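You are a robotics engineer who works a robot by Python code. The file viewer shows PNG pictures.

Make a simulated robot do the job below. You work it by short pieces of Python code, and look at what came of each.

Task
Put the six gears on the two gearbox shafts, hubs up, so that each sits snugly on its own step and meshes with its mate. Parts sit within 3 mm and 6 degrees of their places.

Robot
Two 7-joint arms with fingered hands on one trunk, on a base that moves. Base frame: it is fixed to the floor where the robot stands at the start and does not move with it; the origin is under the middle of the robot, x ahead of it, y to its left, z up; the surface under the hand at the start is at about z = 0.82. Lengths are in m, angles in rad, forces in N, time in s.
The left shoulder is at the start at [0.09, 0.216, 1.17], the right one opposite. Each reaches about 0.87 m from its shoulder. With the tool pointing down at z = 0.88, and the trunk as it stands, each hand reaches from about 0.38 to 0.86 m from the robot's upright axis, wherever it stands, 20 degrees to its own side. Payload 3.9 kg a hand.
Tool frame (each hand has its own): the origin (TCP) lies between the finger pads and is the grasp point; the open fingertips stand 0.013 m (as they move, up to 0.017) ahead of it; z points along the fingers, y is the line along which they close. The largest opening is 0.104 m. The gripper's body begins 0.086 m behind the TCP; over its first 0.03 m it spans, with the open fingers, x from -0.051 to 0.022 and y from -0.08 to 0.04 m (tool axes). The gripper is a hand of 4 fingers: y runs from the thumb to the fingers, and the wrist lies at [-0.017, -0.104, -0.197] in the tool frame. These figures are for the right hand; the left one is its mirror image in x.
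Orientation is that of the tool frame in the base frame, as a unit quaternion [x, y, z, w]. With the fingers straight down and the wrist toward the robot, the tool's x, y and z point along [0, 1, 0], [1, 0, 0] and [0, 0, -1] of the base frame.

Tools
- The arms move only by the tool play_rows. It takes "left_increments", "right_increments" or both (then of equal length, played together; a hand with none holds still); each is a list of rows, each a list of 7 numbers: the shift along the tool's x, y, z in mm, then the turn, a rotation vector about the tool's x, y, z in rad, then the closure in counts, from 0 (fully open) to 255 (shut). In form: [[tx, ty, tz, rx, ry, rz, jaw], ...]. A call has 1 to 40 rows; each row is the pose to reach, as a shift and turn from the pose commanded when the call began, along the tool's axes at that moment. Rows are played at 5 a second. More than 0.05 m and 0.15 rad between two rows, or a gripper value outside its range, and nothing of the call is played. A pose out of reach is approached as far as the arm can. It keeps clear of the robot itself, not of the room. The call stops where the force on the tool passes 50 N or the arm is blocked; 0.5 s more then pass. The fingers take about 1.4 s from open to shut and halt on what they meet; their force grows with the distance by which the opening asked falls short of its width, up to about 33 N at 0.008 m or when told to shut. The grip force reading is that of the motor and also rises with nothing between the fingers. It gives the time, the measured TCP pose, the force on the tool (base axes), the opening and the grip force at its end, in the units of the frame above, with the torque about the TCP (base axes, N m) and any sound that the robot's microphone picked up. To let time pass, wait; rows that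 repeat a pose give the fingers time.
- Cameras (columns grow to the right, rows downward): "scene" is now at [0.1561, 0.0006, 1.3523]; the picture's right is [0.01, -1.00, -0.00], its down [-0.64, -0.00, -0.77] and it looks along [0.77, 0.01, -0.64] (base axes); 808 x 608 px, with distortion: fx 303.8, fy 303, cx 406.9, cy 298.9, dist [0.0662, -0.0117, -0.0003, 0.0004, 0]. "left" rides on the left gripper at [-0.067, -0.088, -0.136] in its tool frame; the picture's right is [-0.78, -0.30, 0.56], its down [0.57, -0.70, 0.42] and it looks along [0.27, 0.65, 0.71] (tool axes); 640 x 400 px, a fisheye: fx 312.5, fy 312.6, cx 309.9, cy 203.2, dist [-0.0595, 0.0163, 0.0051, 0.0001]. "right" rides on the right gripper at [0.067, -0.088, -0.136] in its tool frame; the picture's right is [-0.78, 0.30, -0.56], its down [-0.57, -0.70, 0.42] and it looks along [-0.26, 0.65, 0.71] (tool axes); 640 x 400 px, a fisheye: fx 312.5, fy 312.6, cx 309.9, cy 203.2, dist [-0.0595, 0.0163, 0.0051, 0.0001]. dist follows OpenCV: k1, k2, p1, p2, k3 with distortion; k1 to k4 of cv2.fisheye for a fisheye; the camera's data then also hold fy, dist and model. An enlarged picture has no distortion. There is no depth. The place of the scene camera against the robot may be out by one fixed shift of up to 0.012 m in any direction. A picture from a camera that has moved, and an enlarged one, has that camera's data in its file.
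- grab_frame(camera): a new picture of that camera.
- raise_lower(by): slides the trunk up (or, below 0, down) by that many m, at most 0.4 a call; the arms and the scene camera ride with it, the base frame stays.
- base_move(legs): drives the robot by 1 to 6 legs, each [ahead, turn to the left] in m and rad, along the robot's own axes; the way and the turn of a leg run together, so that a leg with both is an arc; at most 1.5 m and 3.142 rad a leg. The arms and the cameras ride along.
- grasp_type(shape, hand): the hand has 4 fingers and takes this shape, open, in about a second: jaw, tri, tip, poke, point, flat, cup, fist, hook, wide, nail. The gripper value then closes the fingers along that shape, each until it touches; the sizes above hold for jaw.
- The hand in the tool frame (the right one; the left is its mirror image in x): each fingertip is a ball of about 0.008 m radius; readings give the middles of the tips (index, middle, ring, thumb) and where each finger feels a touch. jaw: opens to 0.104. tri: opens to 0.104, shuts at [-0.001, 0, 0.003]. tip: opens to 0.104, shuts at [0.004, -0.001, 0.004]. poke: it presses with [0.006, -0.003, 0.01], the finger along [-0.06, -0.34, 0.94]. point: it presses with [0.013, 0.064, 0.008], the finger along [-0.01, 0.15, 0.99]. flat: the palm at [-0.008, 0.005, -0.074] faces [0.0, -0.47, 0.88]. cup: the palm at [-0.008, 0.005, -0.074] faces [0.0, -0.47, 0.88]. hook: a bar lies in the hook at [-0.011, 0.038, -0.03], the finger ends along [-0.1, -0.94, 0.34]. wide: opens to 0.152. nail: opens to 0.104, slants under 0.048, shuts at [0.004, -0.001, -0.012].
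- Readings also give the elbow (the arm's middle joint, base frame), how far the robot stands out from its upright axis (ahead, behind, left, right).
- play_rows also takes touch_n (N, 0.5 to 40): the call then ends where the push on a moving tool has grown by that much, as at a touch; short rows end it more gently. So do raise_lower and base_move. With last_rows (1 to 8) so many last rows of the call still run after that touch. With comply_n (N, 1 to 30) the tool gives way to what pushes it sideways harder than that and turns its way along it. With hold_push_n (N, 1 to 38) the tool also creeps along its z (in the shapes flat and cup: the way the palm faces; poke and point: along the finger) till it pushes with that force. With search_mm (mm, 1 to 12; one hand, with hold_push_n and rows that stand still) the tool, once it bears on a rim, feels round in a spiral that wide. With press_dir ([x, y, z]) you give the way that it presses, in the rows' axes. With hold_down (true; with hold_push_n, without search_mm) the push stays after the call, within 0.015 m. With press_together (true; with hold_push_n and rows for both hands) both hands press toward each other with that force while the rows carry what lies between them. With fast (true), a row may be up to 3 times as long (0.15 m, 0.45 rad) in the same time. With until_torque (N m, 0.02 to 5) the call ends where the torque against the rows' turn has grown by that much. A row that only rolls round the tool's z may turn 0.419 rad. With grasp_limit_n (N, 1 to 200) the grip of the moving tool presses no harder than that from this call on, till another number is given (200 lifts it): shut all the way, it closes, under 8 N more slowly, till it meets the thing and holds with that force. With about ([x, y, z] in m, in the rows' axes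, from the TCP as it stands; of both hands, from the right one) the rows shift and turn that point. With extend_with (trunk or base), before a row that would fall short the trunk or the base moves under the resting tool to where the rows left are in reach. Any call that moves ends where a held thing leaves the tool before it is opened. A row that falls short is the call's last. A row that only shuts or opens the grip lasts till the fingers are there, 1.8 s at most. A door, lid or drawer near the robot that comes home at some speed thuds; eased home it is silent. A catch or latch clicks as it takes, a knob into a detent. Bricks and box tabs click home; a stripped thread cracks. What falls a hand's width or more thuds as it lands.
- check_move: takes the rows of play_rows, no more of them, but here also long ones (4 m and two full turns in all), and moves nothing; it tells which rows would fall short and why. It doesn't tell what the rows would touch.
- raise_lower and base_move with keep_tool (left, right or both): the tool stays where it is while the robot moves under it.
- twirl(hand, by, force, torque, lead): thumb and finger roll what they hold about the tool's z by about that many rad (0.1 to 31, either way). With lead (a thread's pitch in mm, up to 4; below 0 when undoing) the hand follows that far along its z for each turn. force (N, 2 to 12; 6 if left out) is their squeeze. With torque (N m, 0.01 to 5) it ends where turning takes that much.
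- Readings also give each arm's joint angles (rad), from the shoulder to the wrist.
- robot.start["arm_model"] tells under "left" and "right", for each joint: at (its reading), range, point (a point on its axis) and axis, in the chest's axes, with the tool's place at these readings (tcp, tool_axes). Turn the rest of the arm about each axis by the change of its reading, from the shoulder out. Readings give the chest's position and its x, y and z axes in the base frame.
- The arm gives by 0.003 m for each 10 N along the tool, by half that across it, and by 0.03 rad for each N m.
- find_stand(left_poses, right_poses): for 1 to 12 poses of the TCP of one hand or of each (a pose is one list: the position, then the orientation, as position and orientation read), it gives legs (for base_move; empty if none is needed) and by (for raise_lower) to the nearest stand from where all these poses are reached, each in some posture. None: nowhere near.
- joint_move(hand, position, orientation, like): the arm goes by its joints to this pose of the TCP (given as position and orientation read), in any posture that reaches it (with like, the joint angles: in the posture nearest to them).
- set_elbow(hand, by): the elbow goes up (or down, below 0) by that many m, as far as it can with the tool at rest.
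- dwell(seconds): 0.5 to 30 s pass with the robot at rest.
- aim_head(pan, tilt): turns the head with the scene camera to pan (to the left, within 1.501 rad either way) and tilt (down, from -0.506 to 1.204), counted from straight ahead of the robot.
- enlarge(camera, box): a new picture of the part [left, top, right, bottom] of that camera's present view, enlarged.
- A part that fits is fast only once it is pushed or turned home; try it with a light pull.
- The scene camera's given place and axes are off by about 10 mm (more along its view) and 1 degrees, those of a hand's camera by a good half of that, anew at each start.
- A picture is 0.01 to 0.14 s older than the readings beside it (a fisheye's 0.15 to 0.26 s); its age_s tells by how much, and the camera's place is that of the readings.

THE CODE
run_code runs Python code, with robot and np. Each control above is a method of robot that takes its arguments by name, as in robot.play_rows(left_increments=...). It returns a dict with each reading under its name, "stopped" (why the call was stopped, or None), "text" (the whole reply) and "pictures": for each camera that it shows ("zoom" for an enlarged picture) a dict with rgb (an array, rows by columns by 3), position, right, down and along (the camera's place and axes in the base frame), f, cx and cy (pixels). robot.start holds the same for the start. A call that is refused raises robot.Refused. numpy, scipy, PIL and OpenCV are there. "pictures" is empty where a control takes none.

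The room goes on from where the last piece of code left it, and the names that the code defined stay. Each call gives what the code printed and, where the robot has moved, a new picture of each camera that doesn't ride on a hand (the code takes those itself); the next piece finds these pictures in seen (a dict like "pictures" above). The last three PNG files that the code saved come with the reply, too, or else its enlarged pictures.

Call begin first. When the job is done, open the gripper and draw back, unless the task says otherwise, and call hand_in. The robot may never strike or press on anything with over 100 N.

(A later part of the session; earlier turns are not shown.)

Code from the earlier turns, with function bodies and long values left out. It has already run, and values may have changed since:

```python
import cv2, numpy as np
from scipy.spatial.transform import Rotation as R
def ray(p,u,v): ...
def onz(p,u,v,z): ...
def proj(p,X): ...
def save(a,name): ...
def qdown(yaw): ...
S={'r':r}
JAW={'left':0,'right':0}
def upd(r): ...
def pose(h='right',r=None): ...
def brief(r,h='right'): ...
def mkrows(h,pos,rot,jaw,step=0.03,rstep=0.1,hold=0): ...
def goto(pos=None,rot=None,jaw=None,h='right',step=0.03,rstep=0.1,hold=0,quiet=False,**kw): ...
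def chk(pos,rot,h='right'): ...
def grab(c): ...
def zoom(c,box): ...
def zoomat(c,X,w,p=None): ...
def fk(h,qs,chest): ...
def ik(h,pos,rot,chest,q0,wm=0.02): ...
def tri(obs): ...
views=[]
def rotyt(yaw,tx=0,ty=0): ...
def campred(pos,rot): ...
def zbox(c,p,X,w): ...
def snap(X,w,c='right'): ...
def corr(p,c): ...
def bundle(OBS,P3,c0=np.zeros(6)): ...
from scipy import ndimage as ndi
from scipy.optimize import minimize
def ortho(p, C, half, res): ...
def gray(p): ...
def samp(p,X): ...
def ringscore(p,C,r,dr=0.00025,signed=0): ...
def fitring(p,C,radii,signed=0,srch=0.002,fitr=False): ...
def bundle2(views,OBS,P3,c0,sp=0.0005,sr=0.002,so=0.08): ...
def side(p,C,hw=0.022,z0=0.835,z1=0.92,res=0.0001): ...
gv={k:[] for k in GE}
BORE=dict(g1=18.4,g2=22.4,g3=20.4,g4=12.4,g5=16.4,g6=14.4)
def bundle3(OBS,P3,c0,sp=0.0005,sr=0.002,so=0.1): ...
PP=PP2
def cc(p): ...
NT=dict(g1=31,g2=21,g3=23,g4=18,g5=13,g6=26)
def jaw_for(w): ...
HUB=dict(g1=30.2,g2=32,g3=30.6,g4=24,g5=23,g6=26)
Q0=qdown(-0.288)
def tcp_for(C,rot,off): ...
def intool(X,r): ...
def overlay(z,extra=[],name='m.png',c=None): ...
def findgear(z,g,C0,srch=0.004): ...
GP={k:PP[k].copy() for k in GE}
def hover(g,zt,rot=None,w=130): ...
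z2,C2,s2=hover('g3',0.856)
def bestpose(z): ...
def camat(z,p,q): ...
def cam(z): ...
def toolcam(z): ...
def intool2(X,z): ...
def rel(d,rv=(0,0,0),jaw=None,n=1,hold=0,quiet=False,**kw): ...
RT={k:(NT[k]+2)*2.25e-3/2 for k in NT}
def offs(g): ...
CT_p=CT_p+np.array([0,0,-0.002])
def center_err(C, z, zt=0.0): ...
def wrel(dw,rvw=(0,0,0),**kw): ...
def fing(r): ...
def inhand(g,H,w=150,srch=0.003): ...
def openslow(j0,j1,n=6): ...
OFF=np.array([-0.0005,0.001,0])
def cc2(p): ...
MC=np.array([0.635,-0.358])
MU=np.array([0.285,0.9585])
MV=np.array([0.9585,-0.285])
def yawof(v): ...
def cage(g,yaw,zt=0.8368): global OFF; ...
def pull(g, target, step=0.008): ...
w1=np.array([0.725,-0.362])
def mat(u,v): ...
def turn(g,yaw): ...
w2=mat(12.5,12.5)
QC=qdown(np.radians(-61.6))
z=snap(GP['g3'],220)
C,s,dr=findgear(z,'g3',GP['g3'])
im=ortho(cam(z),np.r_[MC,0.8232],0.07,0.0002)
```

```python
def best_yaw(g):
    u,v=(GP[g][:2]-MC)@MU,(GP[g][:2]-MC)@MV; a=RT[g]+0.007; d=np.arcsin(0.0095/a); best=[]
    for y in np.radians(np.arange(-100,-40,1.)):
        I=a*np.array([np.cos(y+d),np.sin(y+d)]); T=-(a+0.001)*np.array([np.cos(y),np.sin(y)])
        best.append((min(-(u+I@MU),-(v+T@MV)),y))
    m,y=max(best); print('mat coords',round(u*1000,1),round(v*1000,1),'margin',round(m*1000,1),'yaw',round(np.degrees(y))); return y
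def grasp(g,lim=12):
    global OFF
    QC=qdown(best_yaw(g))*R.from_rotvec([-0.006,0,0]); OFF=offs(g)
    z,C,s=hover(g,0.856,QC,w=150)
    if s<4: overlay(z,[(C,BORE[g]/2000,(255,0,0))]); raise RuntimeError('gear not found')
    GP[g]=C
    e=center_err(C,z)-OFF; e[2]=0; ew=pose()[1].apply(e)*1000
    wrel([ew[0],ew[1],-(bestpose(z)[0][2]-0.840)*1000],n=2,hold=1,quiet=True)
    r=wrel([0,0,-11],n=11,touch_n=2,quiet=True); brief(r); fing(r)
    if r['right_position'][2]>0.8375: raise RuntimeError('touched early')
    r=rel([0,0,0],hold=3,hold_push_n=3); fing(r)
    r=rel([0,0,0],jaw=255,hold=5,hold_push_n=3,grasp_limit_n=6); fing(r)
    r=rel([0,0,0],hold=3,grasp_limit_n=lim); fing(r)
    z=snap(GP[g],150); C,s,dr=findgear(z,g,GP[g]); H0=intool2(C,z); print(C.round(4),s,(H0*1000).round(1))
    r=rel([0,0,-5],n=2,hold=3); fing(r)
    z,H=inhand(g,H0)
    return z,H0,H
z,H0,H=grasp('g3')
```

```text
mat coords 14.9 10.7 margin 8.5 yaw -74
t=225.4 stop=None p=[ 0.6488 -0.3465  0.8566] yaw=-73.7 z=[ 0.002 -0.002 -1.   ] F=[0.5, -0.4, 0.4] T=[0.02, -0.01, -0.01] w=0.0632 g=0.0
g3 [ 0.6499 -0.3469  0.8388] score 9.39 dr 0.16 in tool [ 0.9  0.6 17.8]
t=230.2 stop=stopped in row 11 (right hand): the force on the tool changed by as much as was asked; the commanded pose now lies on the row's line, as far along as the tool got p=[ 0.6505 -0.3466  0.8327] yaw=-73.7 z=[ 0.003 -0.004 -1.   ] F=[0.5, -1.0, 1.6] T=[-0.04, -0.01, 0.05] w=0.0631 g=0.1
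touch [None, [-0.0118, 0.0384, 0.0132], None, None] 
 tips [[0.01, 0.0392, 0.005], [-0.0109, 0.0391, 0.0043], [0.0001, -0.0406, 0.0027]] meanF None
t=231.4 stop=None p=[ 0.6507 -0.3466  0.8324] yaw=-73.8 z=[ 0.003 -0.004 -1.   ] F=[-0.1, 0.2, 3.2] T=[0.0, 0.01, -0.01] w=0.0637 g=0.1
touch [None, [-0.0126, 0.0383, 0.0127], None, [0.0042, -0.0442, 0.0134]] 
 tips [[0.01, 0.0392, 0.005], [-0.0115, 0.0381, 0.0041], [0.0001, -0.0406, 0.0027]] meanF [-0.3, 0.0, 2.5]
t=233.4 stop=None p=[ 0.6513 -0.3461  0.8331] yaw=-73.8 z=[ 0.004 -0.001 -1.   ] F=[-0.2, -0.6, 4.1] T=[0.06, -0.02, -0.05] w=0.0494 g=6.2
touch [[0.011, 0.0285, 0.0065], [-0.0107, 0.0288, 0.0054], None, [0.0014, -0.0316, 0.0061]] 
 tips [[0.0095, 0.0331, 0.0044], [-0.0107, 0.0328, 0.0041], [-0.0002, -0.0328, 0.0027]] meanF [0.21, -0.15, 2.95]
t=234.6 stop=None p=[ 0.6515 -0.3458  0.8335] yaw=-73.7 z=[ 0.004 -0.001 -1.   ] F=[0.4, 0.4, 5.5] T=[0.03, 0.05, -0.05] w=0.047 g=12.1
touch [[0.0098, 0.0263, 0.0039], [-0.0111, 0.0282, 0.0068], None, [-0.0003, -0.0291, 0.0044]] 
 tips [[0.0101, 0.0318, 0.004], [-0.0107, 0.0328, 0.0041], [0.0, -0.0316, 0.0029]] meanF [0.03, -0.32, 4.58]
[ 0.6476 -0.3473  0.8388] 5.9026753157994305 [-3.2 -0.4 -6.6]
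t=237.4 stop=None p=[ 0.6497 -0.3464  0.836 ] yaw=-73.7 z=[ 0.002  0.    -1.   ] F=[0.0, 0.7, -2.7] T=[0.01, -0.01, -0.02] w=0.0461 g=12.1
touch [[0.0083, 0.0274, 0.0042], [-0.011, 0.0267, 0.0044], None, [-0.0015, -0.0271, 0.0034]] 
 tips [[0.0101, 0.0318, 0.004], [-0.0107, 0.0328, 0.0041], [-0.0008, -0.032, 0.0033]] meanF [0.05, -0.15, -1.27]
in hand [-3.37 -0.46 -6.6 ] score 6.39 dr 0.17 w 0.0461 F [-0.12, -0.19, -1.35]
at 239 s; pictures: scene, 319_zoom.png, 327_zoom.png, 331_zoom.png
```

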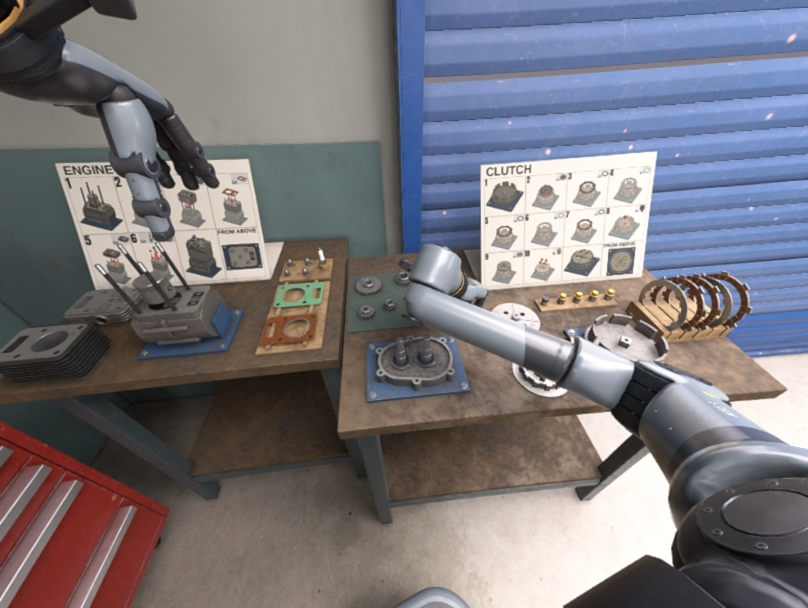

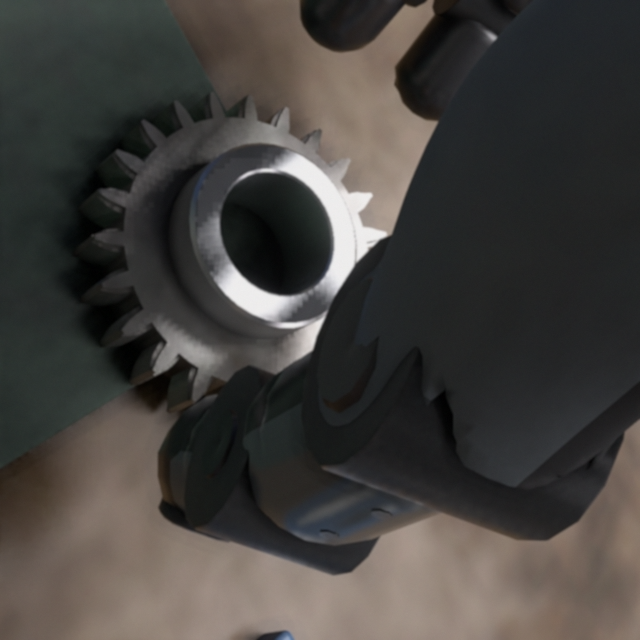

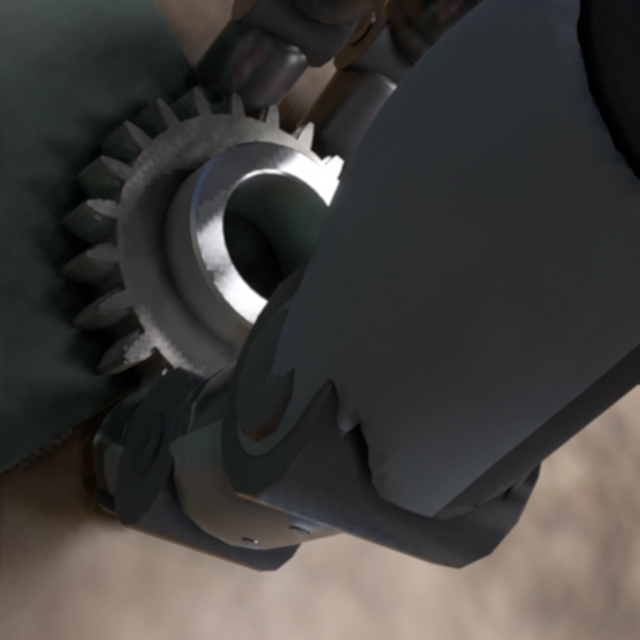

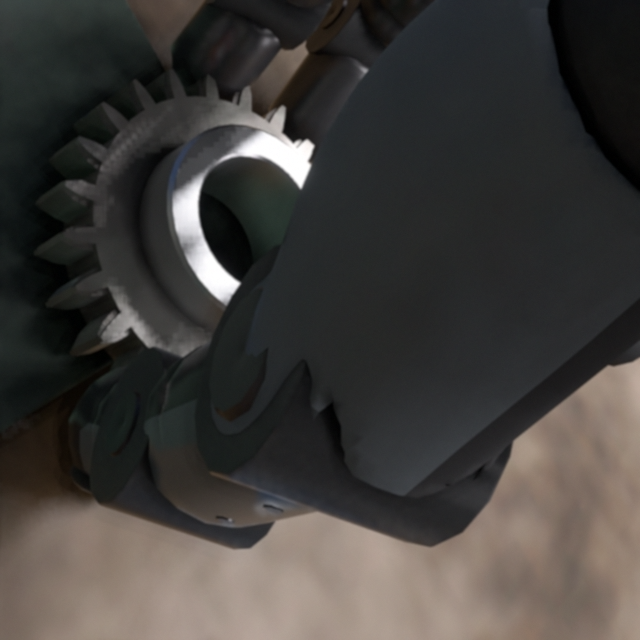

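```python
r=rel([0,0,-30],n=4,hold=1); fing(r)
z,H=inhand('g3',H,w=150)
zh=z
im=ortho(cc2(gv['g6'][1]),[PP['g6'][0]+0.024,PP['g6'][1],0.8312],0.012,0.00004)
for k in range(0,600,25): cv2.line(im,(0,k),(8,k),(255,255,0)); cv2.line(im,(k,0),(k,8),(255,255,0))
save(np.hstack([cv2.resize(im,(640,640)),z['rgb']]),'m.png')
```

```text
t=242.1 stop=None p=[ 0.6493 -0.3468  0.8647] yaw=-73.8 z=[ 0.002 -0.002 -1.   ] F=[0.1, 0.2, -1.5] T=[-0.01, -0.01, -0.03] w=0.0466 g=12.1
touch [[0.0086, 0.0255, 0.0037], [-0.0116, 0.0275, 0.004], None, [-0.0022, -0.0271, 0.0031]] 
 tips [[0.0101, 0.0318, 0.004], [-0.0115, 0.0321, 0.0048], [-0.0026, -0.0316, 0.0033]] meanF None
in hand [-3.37 -0.51 -6.6 ] score 4.15 dr 0.25 w 0.0467 F [-0.53, -0.31, -1.39]
at 244 s; pictures: scene, m.png
```

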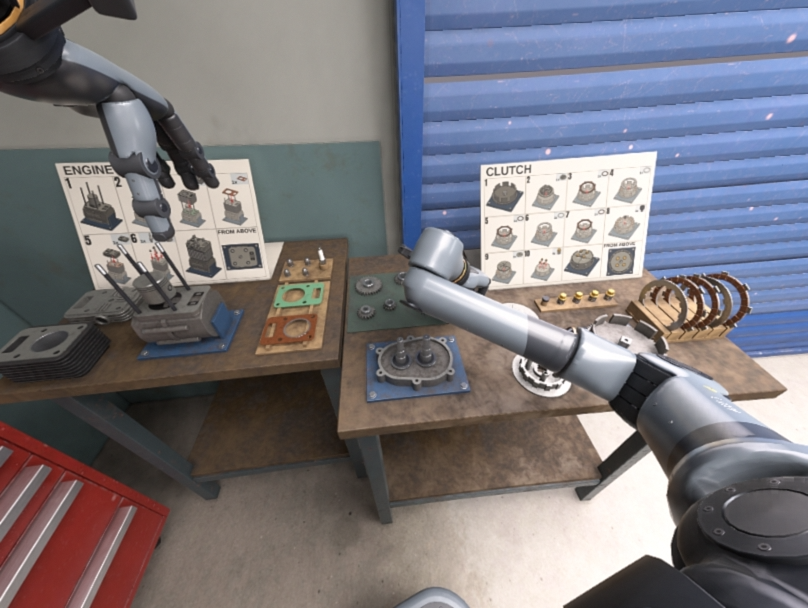

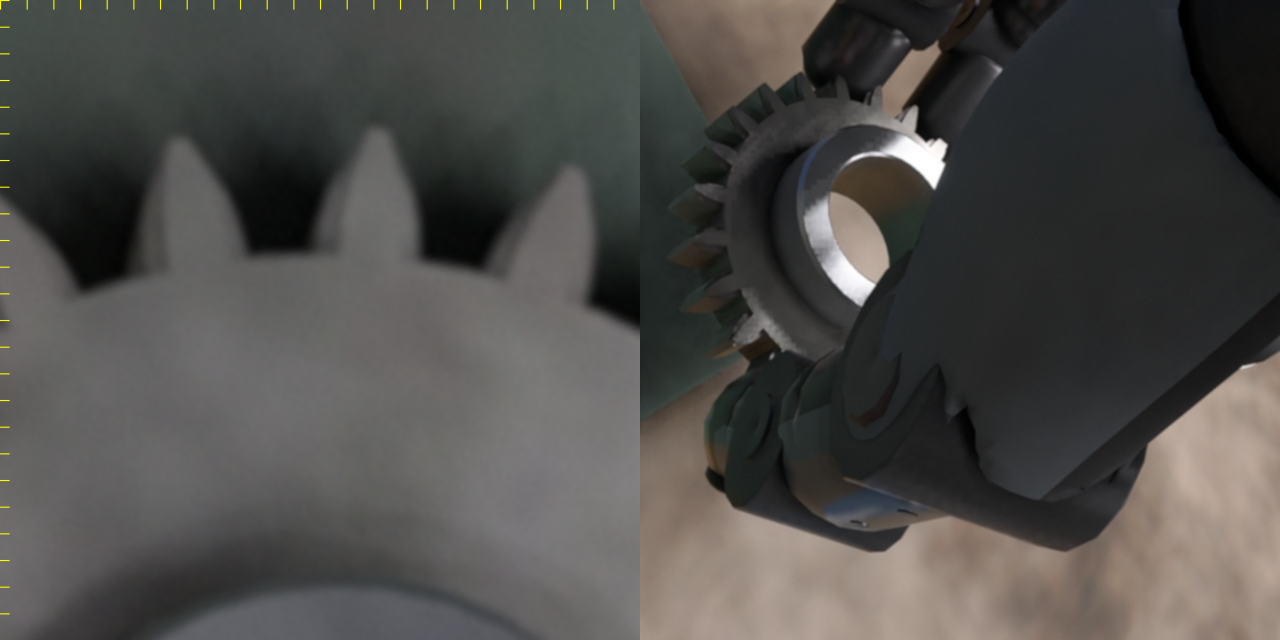

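```python
def gear_model(g,nr=60):
    # segments (P,T,kind,azimuth) in gear frame: z up, origin at the hub top centre; metres
    k=0.9965; N=NT[g]; b=BORE[g]/2000; Rh=HUB[g]/2000; rr=(N/2-1.25)*2.25e-3*k; rt=RT[g]*k-0.0001
    P=[];T=[];K=[]
    def ring(r_,z_,kind):
        for a in np.linspace(0,2*np.pi,nr,endpoint=False):
            P.append([r_*np.cos(a),r_*np.sin(a),z_]); T.append([-np.sin(a),np.cos(a),0]); K.append(kind)
    ring(b,-0.0004,0); ring(b,-0.0157,1); ring(Rh,-0.0005,0); ring(Rh,-0.008,2)
    prof=np.array([[0.2,1.3],[1.2,1.42],[2.2,1.3],[3.1,1.02],[4.0,0.62],[4.7,0.28]])*1e-3
    for i in range(N):
        a=2*np.pi*i/N; e=np.array([np.cos(a),np.sin(a),0]); t=np.array([-np.sin(a),np.cos(a),0]); Z=np.array([0,0,1.])
        for sgn in (-1,1):
            pts=[(rr+u)*e+sgn*w*t-0.008*Z for u,w in prof]
            for p0_,p1_ in zip(pts[:-1],pts[1:]):
                P.append((p0_+p1_)/2); T.append((p1_-p0_)/np.linalg.norm(p1_-p0_)); K.append(3)
        for fr in (0.35,0.5,0.65):
            a2=a+fr*2*np.pi/N; P.append([rr*np.cos(a2),rr*np.sin(a2),-0.008]); T.append([-np.sin(a2),np.cos(a2),0]); K.append(4)
        for z_ in (-0.010,-0.012,-0.014): P.append(rt*e+z_*Z); T.append(Z); K.append(5)
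    return np.array(P),np.array(T),np.array(K)
def gpose(x,base):
    return np.array(x[:3])/1000, R.from_rotvec([np.radians(x[3]),np.radians(x[4]),0])*base*R.from_rotvec([0,0,np.radians(x[5])])
def gvis(g,P,K,pc,c,q):
    v=q.inv().apply(pc['position']-c); vh=v[:2]/np.linalg.norm(v[:2]); tn=np.linalg.norm(v[:2])/v[2]
    ca=(P[:,:2]@vh)/np.linalg.norm(P[:,:2],axis=1)
    up=lambda z_: P[:,:2]+vh*tn*(z_-P[:,2])[:,None]
    ok=np.ones(len(P),bool)
    ok[K==1]=(np.linalg.norm(up(0),axis=1)<BORE[g]/2000-0.0005)[K==1]
    ok[K==2]=(ca>0.1)[K==2]; ok[K==5]=(ca>0.3)[K==5]
    m=(K==3)|(K==4); ok[m]=(np.linalg.norm(up(0),axis=1)>HUB[g]/2000+0.0005)[m]
    return ok
def fitgear(pc,g,C0,base,tilt0=(0,0),fixz=False,fixtilt=False,mask=None,sz=1.5):
    P,T,K=gear_model(g); I=np.log(pc['rgb'].astype(float)+12)
    GR={}
    for sg in (3,1.5,0.9):
        GR[sg]=[(ndi.gaussian_filter(I[...,c],sg,order=(0,1)),ndi.gaussian_filter(I[...,c],sg,order=(1,0))) for c in range(3)]
    x=np.r_[np.array(C0)*1000,tilt0,0]; z00=x[2]
    ok=gvis(g,P,K,pc,*gpose(x,base))
    def score(x,sg,sel):
        c,q=gpose(x,base); X=q.apply(P[sel])+c; uv=proj(pc,X); t=proj(pc,X+q.apply(T[sel])*1e-4)-uv; t/=np.linalg.norm(t,axis=1)[:,None]
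        e=0
        for gx,gy in GR[sg]:
            e=e+(ndi.map_coordinates(gx,uv.T[::-1],order=1)*t[:,1]-ndi.map_coordinates(gy,uv.T[::-1],order=1)*t[:,0])**2
        e=(e+1e-6)**0.3
        if mask is not None: e=e*(~mask(uv))
        return (e*np.where(K[sel]<3,1.5,1)).mean()*10
    outs=[]
    for ph in np.linspace(0,360/NT[g],8,endpoint=False):
        x1=x.copy(); x1[5]=ph; ok=gvis(g,P,K,pc,*gpose(x1,base)); outs.append((score(x1,3,ok),ph))
    free=[i for i in range(6) if not((fixz and i==2) or (fixtilt and i in (3,4)))]
    res=[]
    for _,ph in sorted(outs)[::-1][:3]:
        x1=x.copy(); x1[5]=ph
        for sg in (3,1.5,0.9):
            ok=gvis(g,P,K,pc,*gpose(x1,base))
            def f(y):
                xx=x1.copy(); xx[free]=y; return -score(xx,sg,ok)+0.01*((xx[2]-z00)/sz)**2
            st=np.array([0.3,0.3,0.4,1,1,1])[free]*sg/2
            s=minimize(f,x1[free],method='Nelder-Mead',options=dict(initial_simplex=np.vstack([x1[free],x1[free]+np.diag(st)]),xatol=0.02,fatol=1e-4,maxfev=500)); x1[free]=s.x
        res.append((-s.fun,x1))
    sc,x=max(res,key=lambda t:t[0]); c,q=gpose(x,base)
    im=pc['rgb'].copy(); im=(255*(im/255)**0.7).astype(np.uint8); im=cv2.resize(im,None,fx=1.5,fy=1.5); ok=gvis(g,P,K,pc,c,q)
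    for u,v in proj(pc,q.apply(P[ok])+c): cv2.circle(im,(int((u*1.5+0.25)*8),int((v*1.5+0.25)*8)),8,(255,255,0),-1,cv2.LINE_AA,3)
    print(g,'fit',x.round(2),'score',round(sc,2),[round(s_,2) for s_,_ in res],'bottom',((c+q.apply([0,0,-0.016]))*1000).round(2))
    return c,q,im
TB=R.from_rotvec([np.pi,0,0])
c,q,im1=fitgear(cam(z2),'g3',np.array([0.7789,-0.3457,0.8392]),R.identity())
c,q,im2=fitgear(toolcam(zh),'g3',H,TB)
save(np.hstack([im1,im2]),'m.png')
```

```text
g3 fit [ 7.7859e+02 -3.4528e+02  8.3887e+02 -3.0000e-01  2.5000e-01  1.3470e+01] score 3.53 [np.float64(3.52), np.float64(3.53), np.float64(3.53)] bottom [ 778.52 -345.37  822.87]
g3 fit [-3.39  0.09 -5.94 -0.49 -0.46  1.38] score 2.94 [np.float64(2.94), np.float64(2.94), np.float64(2.94)] bottom [-3.52  0.22 10.06]
at 244 s; pictures: m.png
```

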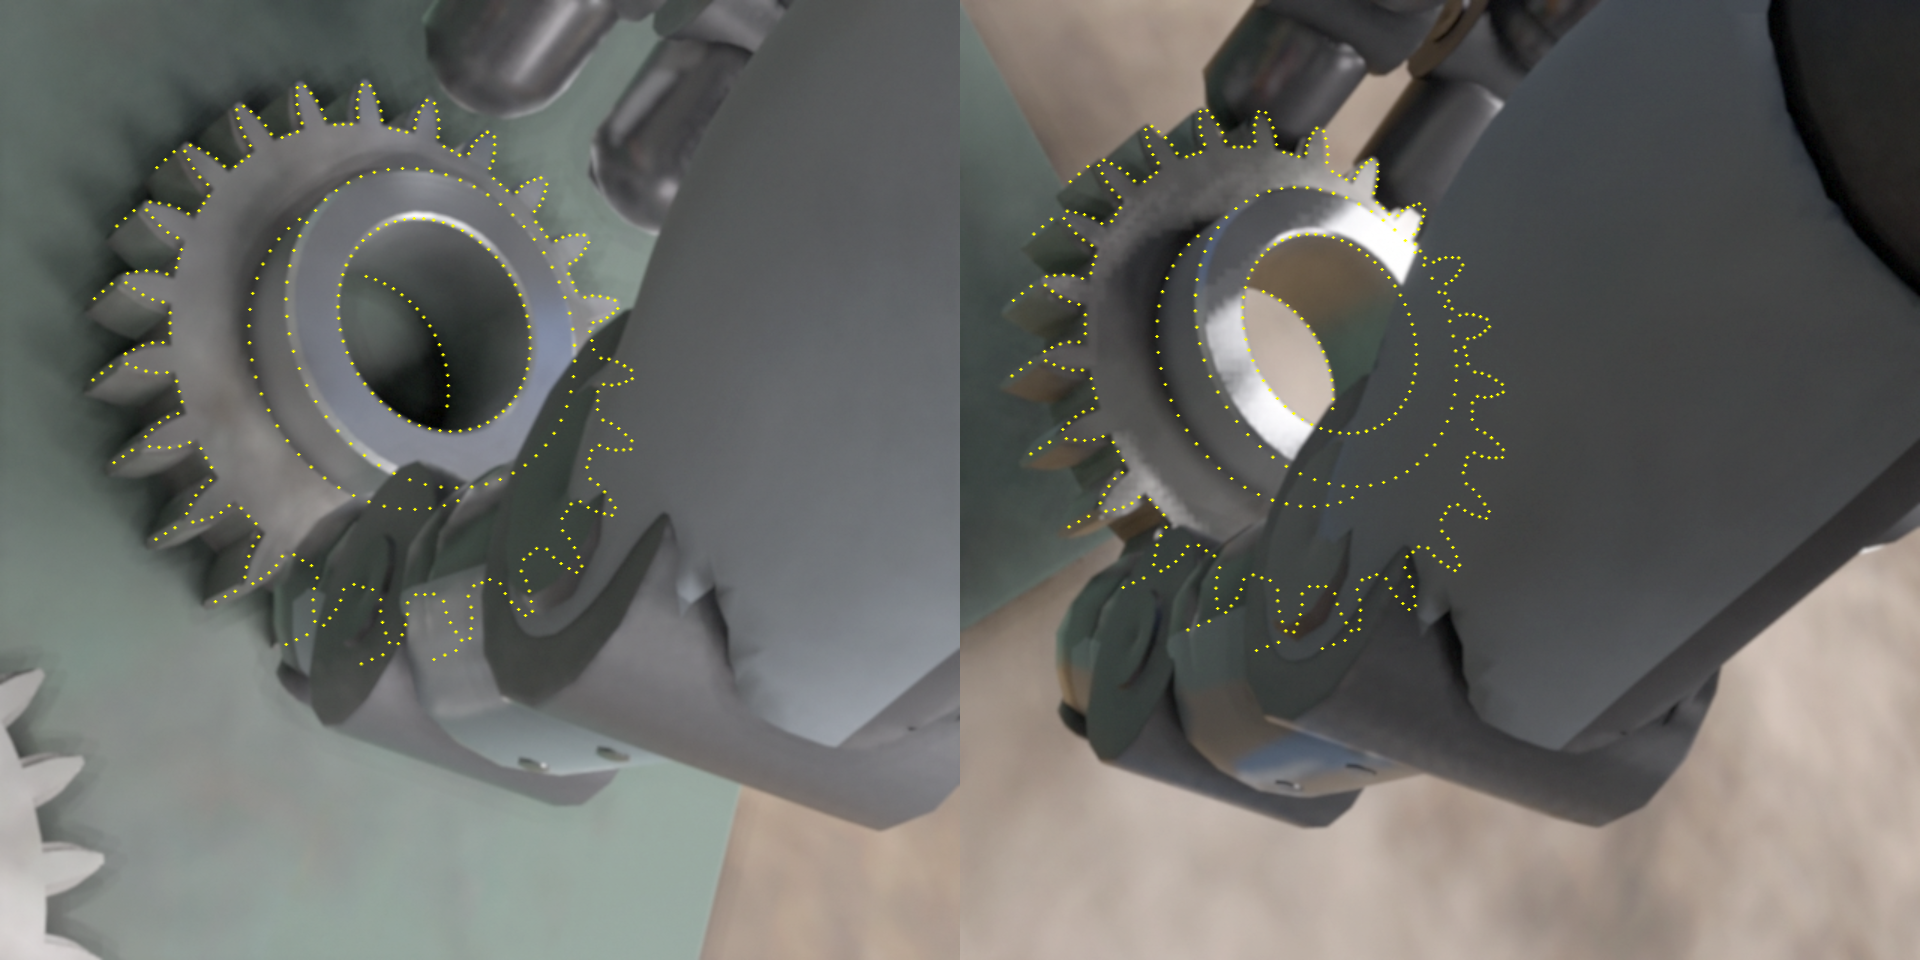

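```python
HC,HQ=c,q
im=ortho(cc2(views[6]),np.r_[(PP['A'][:2]+PP['B'][:2])/2,PP['h3'][2]],0.08,0.0002); c0=(PP['A'][:2]+PP['B'][:2])/2
for k,rs_ in (('A',(28,40)),('B',(26,38))):
    for r_ in rs_: cv2.circle(im,(int(400-(PP[k][1]-c0[1])/0.0002),int(400-(PP[k][0]-c0[0])/0.0002)),int(r_*5),(255,255,0),1)
save(im,'m2.png')
def place_pose(k,zb,yaw,xy=None):
    # tool pose that puts the held gear's bottom centre on shaft k at height zb, gear axis vertical
    Q=qdown(yaw); ax=Q.apply(HQ.apply([0,0,1.])); rv=np.cross(ax,[0,0,1.]); Q=R.from_rotvec(rv)*Q
    xy=PP[k][:2] if xy is None else xy
    return np.r_[xy,zb]-Q.apply(HC+HQ.apply([0,0,-0.016])),Q
p,_=pose(); goto([p[0],p[1],0.95],step=0.02)
pos,Q=place_pose('A',0.94,-0.288); goto(pos,Q,step=0.02,rstep=0.1)
pos,Q=place_pose('A',0.9185,-0.288); goto(pos,Q,step=0.01,hold=2)
z=snap(PP['A']+[0,0,0.005],170); brief(z['r'])
HC,HQ,im=fitgear(toolcam(z),'g3',HC,TB)
pc=cam(z)
save(np.hstack([cv2.resize(im,(640,640)),overlay(z,[(PP['A'],0.005,(255,0,0)),(PP['A']-[0,0,0.030],0.008,(255,0,0)),(PP['A']-[0,0,0.0468],0.010,(255,0,0)),(PP['B'],0.006,(255,0,0))],None)]),'m.png')
```

```text
t=247.0 stop=None p=[ 0.6498 -0.3461  0.9505] yaw=-73.7 z=[ 0.    -0.002 -1.   ] F=[-0.1, 1.1, -1.7] T=[0.02, 0.0, 0.02] w=0.0469 g=11.7
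t=249.7 stop=None p=[ 0.5789 -0.1678  0.9511] yaw=-16.8 z=[-0.007  0.01  -1.   ] F=[-0.7, -0.6, -1.4] T=[-0.01, 0.01, 0.01] w=0.0461 g=12.1
t=251.0 stop=None p=[ 0.5786 -0.1668  0.9279] yaw=-16.4 z=[-0.001  0.004 -1.   ] F=[-0.7, 1.0, -1.0] T=[0.0, -0.01, 0.02] w=0.0466 g=11.8
t=251.7 stop=None p=[ 0.5787 -0.1667  0.9282] yaw=-16.4 z=[-0.001  0.004 -1.   ] F=[-0.5, -0.5, -1.0] T=[0.03, 0.01, 0.06] w=0.0466 g=11.9
g3 fit [-3.02 -0.02 -6.57  0.28 -0.23  1.44] score 2.75 [np.float64(2.75), np.float64(2.75), np.float64(2.75)] bottom [-3.08 -0.1   9.43]
at 253 s; pictures: scene, m2.png, m.png
```

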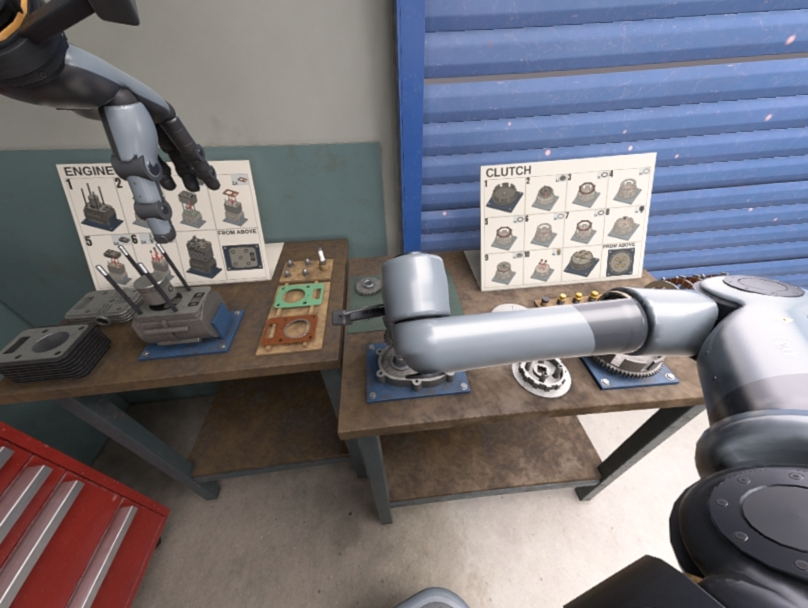

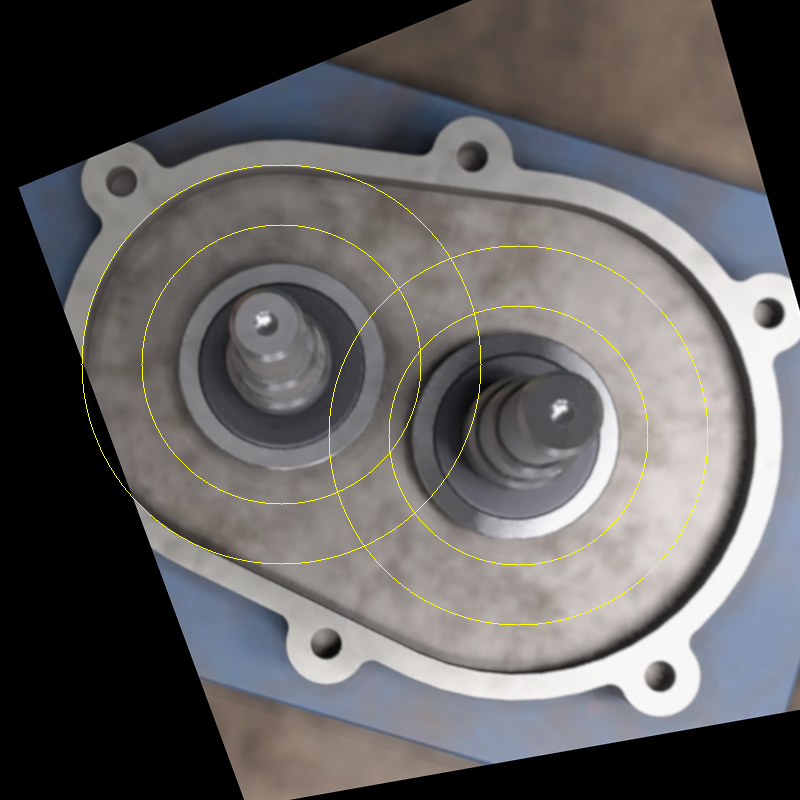

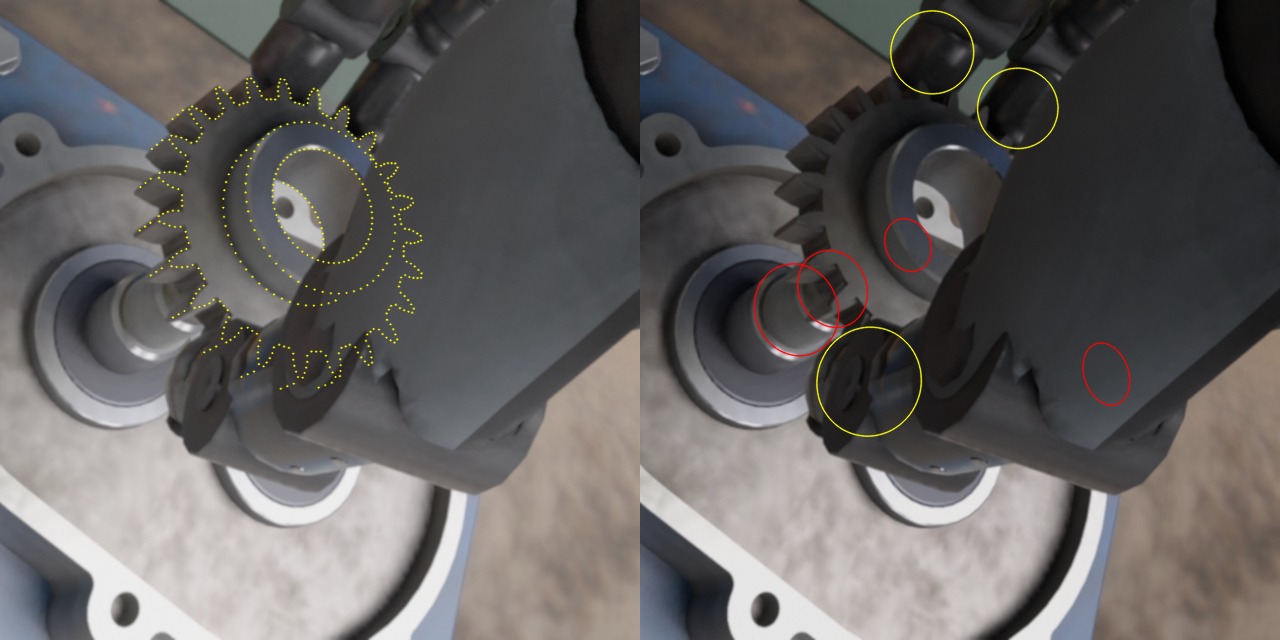

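```python
def box_model(level=0):
    P=[];T=[]
    def ring(C,r_,n):
        for a in np.linspace(0,2*np.pi,n,endpoint=False): P.append(np.array(C)+[r_*np.cos(a),r_*np.sin(a),0]); T.append([-np.sin(a),np.cos(a),0])
    for k in ('h1','h2','h3','h4','h5','h6'): ring(PP[k],0.0031,24)
    if level==0:
        for k in 'AB': ring([PP[k][0],PP[k][1],0.8491],0.0169,60); ring([PP[k][0],PP[k][1],0.8488],0.0208,60)
    return np.array(P),np.array(T)
# learn the housing rim outline from the calibration views
def learn_rim():
    pts=[];tan=[]; zr=PP['h3'][2]; ps_=[cc2(v) for v in views]
    A,B=PP['A'][:2],PP['B'][:2]; e=(B-A)/np.linalg.norm(B-A); a0=np.arctan2(e[1],e[0]); L=np.linalg.norm(B-A)
    best=None
    def outline(ra,rb,n=50):
        ph=np.arccos((ra-rb)/L); P=[];T=[]
        for a in np.linspace(ph,2*np.pi-ph,n): P.append(A+ra*np.array([np.cos(a0+a),np.sin(a0+a)])); T.append([-np.sin(a0+a),np.cos(a0+a)])
        for a in np.linspace(-ph,ph,n): P.append(B+rb*np.array([np.cos(a0+a),np.sin(a0+a)])); T.append([-np.sin(a0+a),np.cos(a0+a)])
        for sg in (1,-1):
            nn=np.array([np.cos(a0+sg*ph),np.sin(a0+sg*ph)])
            for t in np.linspace(0.05,0.95,20): P.append((A+ra*nn)*(1-t)+(B+rb*nn)*t); T.append([-nn[1],nn[0]])
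        P=np.c_[np.array(P),np.full(len(P),zr)]; T=np.c_[np.array(T),np.zeros(len(T))]; return P,T
    def sc(x):
        P,T=outline(x[0]/1000,x[1]/1000); Nn=np.cross(T,[0,0,1.])*0.00025
        return -sum(np.sqrt(np.abs(samp(p,P+Nn)-samp(p,P-Nn))).mean() for p in ps_)
    g_=min((sc([a,b]),a,b) for a in np.arange(38.5,41.6,0.5) for b in np.arange(46,49.6,0.5))
    s=minimize(sc,g_[1:],method='Nelder-Mead',options=dict(xatol=0.02,fatol=0.01)); print('rim',s.x,s.fun)
    return outline(s.x[0]/1000,s.x[1]/1000)
RIM=learn_rim()
def fitbox(z,level=0,extra=None):
    pc=cam(z); P,T=box_model(level); P=np.vstack([P,RIM[0]]); T=np.vstack([T,RIM[1]])
    if extra is not None: P=np.vstack([P,extra[0]]); T=np.vstack([T,extra[1]])
    uv=proj(pc,P); ok=(uv.min(1)>8)&(uv.max(1)<631); P=P[ok]; T=T[ok]
    I=np.log(pc['rgb'].astype(float).mean(2)+12); x=np.zeros(4); c0=np.r_[(PP['A'][:2]+PP['B'][:2])/2,0.85]
    tr=lambda X,x: R.from_rotvec([0,0,x[3]*0.01]).apply(X-c0)+c0+x[:3]/1000
    for sg in (3,1.5,0.9):
        gx,gy=ndi.gaussian_filter(I,sg,order=(0,1)),ndi.gaussian_filter(I,sg,order=(1,0))
        def f(x):
            X=tr(P,x); uv=proj(pc,X); t=proj(pc,X+T*1e-4)-uv; t/=np.linalg.norm(t,axis=1)[:,None]
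            e=(ndi.map_coordinates(gx,uv.T[::-1],order=1)*t[:,1]-ndi.map_coordinates(gy,uv.T[::-1],order=1)*t[:,0])**2
            return -10*((e+1e-6)**0.35).mean()+0.004*(x[2]**2+(x[3]*3)**2)
        if sg==3: x=min((np.array([a,b,0,0.]) for a in np.arange(-3,3.1,1) for b in np.arange(-3,3.1,1)),key=f)
        s=minimize(f,x,method='Nelder-Mead',options=dict(initial_simplex=np.vstack([x,x+np.eye(4)*0.2*sg]),xatol=0.02,fatol=1e-4)); x=s.x
    im=pc['rgb'].copy()
    for u,v in proj(pc,tr(P,x)): cv2.circle(im,(int(u*8),int(v*8)),8,(255,0,0),-1,cv2.LINE_AA,3)
    print('box shift',x.round(2),'score',round(-s.fun,2))
    return {k:tr(PP[k][None],x)[0] for k in 'AB'},im
def align(g,k,level=0,w=200,refit=True,show=True):
    global HC,HQ
    p,q=pose(); z=snap(p+q.apply(HC)-[0,0,0.015],w)
    im1=None
    if refit: HC,HQ,im1=fitgear(toolcam(z),g,HC,TB)
    SH,im2=fitbox(z,level)
    p,q=bestpose(z); bot=p+q.apply(HC+HQ.apply([0,0,-0.016])); ax=q.apply(HQ.apply([0,0,1.]))
    d=(SH[k][:2]-bot[:2])*1000; zb=bot[2]-(SH[k][2]-PP[k][2])
    print('need xy',d.round(2),'gear bottom z',round(zb,4),'axis',ax.round(3),'F',z['r']['right_mean force'],'w',z['r']['right_grip_width'])
    if show: save(np.hstack(([cv2.resize(im1,(640,640))] if refit else [])+[im2]),'m.png')
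    return d,zb,ax,z
d,zb,ax,z=align('g3','A')
r=wrel([d[0],d[1],0],hold=1,quiet=True)
r=wrel([0,0,-(zb-0.888)*1000],n=10,hold=1,touch_n=3)
d,zb,ax,z=align('g3','A')
```

```text
rim [39.82103765 47.73921521] -64.60144486799632
g3 fit [-2.89 -0.29 -6.99  0.33 -0.36  1.55] score 2.85 [np.float64(2.85), np.float64(2.85), np.float64(2.85)] bottom [-2.99 -0.38  9.01]
box shift [-0.4  -0.46 -1.38 -0.05] score 2.06
need xy [-0.65 -1.77] gear bottom z 0.9191 axis [ 0.009 -0.001  1.   ] F [-0.01, -0.09, -1.24] w 0.0466
t=261.4 stop=None p=[ 0.5787 -0.1683  0.8973] yaw=-16.4 z=[-0.001  0.004 -1.   ] F=[0.4, 0.0, -1.7] T=[0.0, -0.01, -0.02] w=0.0468 g=12.2
g3 fit [-3.    0.13 -6.23  0.16 -0.4   1.31] score 2.64 [np.float64(2.64), np.float64(2.64), np.float64(2.64)] bottom [-3.11  0.08  9.77]
box shift [ 0.29  0.03 -1.63 -0.02] score 1.76
need xy [0.42 0.81] gear bottom z 0.8875 axis [0.006 0.    1.   ] F [0.12, -0.3, -1.21] w 0.0468
at 263 s; pictures: scene, m.png
```

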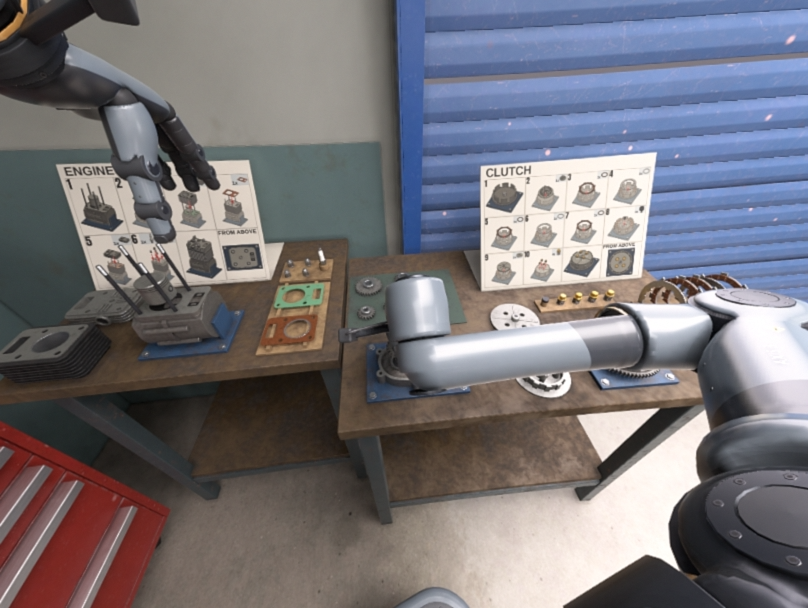

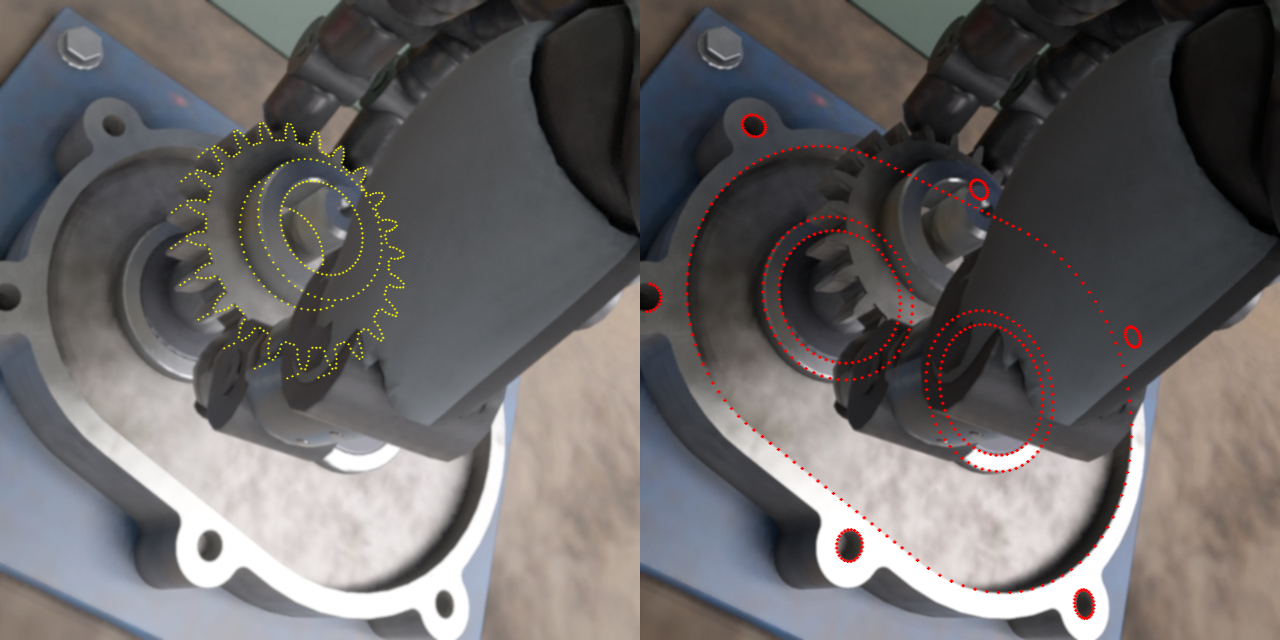

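```python
wrel([d[0]*0.7,d[1]*0.7,0],quiet=True)
r=wrel([0,0,-(zb-0.870)*1000],n=8,hold=1,touch_n=3)
d,zb,ax,z=align('g3','A',show=False)
wrel([d[0]*0.7,d[1]*0.7,0],quiet=True)
r=wrel([0,0,-(zb-0.850)*1000],n=16,hold=1,touch_n=4); fing(r)
d,zb,ax,z=align('g3','A')
```

```text
t=268.1 stop=None p=[ 0.578  -0.1684  0.8789] yaw=-16.4 z=[-0.001  0.004 -1.   ] F=[1.4, 0.1, -1.5] T=[0.03, 0.0, 0.0] w=0.0465 g=11.9
g3 fit [-2.62  0.41 -6.18  1.19 -2.3   1.01] score 2.35 [np.float64(2.35), np.float64(2.35), np.float64(2.35)] bottom [-3.26  0.08  9.8 ]
box shift [-0.17 -0.48 -1.78  0.04] score 1.78
need xy [ 0.1  -0.04] gear bottom z 0.8702 axis [0.034 0.028 0.999] F [-0.31, -0.11, -1.9] w 0.0465
t=276.2 stop=None p=[ 0.5793 -0.1673  0.8602] yaw=-16.4 z=[ 0.001  0.006 -1.   ] F=[1.1, -0.7, 1.6] T=[-0.02, 0.0, 0.01] w=0.0463 g=12.4
touch [[0.0089, 0.0259, 0.0041], [-0.0109, 0.0277, 0.0034], None, [-0.0009, -0.0283, 0.0032]] 
 tips [[0.0101, 0.0318, 0.004], [-0.011, 0.0329, 0.0039], [-0.0011, -0.0318, 0.0026]] meanF None
g3 fit [-2.97  0.21 -6.14  0.28 -0.55  0.92] score 2.42 [np.float64(2.42), np.float64(2.41), np.float64(2.08)] bottom [-3.12  0.13  9.86]
box shift [ 0.35 -0.04 -2.1  -0.05] score 1.59
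need xy [-0.17 -0.33] gear bottom z 0.851 axis [0.008 0.001 1.   ] F [-0.1, -0.11, 0.48] w 0.0464
at 278 s; pictures: scene, m.png
```

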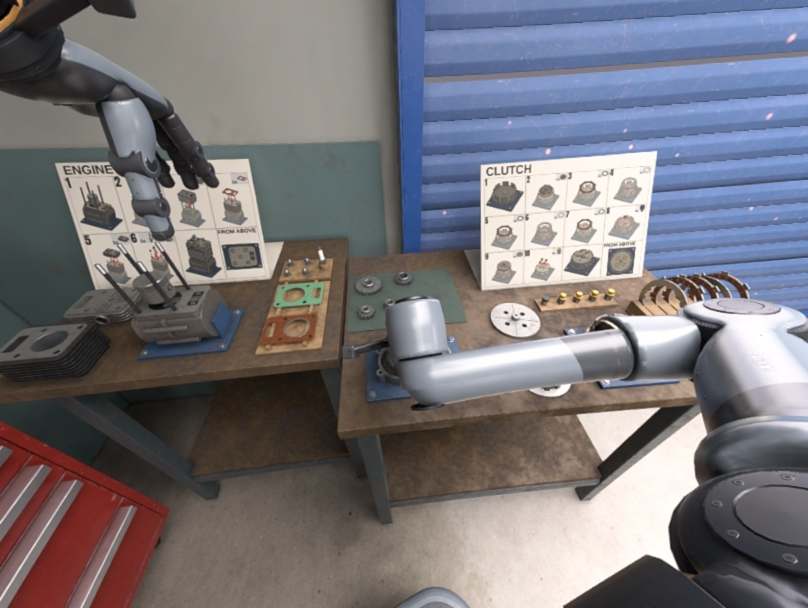

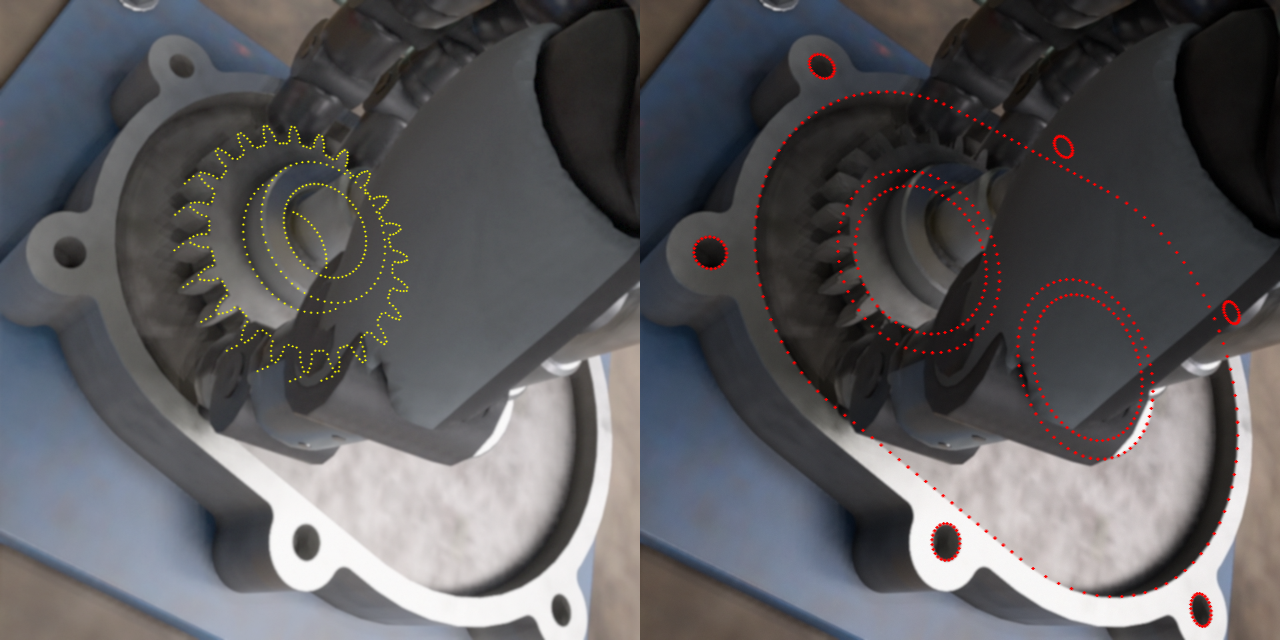

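```python
def release(g,ztop=0.945):
    j0=jaw_for(2*RT[g]-0.002); j1=jaw_for(2*RT[g]+0.002); j2=jaw_for(2*RT[g]+0.007)
    r=rel([0,0,0],jaw=j0,hold=1); fing(r)
    q=pose()[1]; up=q.inv().apply([0,0,1.])
    rows=[list(map(float,up*h))+[0,0,0,int(j)] for h,j in ((1.5,j1),(3.5,j1),(5,j2),(8,j2))]
    r=upd(robot.play_rows(right_increments=rows,touch_n=10)); JAW['right']=j2; brief(r); fing(r)
    r=wrel([0,0,(ztop-pose()[0][2])*1000],n=8,touch_n=6)
def inspect(gs,pos=(0.555,-0.255,0.96),w=130,level=0,yaw=-0.288):
    goto(pos,qdown(yaw),jaw=0,step=0.025,quiet=True)
    z=snap(np.r_[(PP['A'][:2]+PP['B'][:2])/2,0.868],w); SH,im=fitbox(z,level); ims=[]; out={}
    dz=SH['A'][2]-PP['A'][2]
    for g,k,zt in gs:
        c,q,im=fitgear(cam(z),g,np.r_[SH[k][:2],zt+dz],R.identity()); ims.append(im)
        ph=np.degrees(q.as_rotvec()[2])%(360/NT[g]); out[g]=ph
        print('   ',g,'off axis mm',((c[:2]-SH[k][:2])*1000).round(2),'hub top',round(c[2]-dz,4),'want',zt,'phase',round(ph,1))
    save(np.hstack(ims),'m.png'); return z,out
release('g3')
z,PH=inspect([('g3','A',0.8651)])
```

```text
t=281.2 stop=None p=[ 0.5782 -0.1686  0.8613] yaw=-16.4 z=[ 0.001  0.008 -1.   ] F=[-0.4, -1.0, 4.2] T=[0.01, -0.05, 0.07] w=0.0507 g=0.1
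touch [[0.0133, 0.0356, 0.0094], None, None, [0.0017, -0.0354, 0.0072]] 
 tips [[0.0101, 0.032, 0.004], [-0.0116, 0.035, 0.0037], [-0.0006, -0.0327, 0.0012]] meanF [0.38, -0.65, 1.75]
t=282.7 stop=None p=[ 0.5794 -0.1673  0.8681] yaw=-16.4 z=[-0.004  0.005 -1.   ] F=[-0.7, 0.6, -0.3] T=[0.03, 0.02, 0.02] w=0.0652 g=0.2
touch None 
 tips [[0.0101, 0.0398, 0.0047], [-0.0108, 0.0398, 0.004], [0.0002, -0.0407, 0.0026]] meanF None
t=286.3 stop=None p=[ 0.5797 -0.1693  0.9457] yaw=-16.4 z=[-0.004  0.005 -1.   ] F=[0.6, -0.3, 0.0] T=[0.02, 0.01, 0.0] w=0.0636 g=0.0
box shift [-0.26 -0.09 -1.09 -0.14] score 2.04
g3 fit [ 5.7747e+02 -1.7096e+02  8.6562e+02  1.1000e-01 -3.4000e-01  1.1680e+01] score 2.99 [np.float64(2.99), np.float64(2.99), np.float64(2.46)] bottom [ 577.57 -170.92  849.62]
    g3 off axis mm [0.26 0.07] hub top 0.8667 want 0.8651 phase 11.7
at 289 s; pictures: scene, m.png
```

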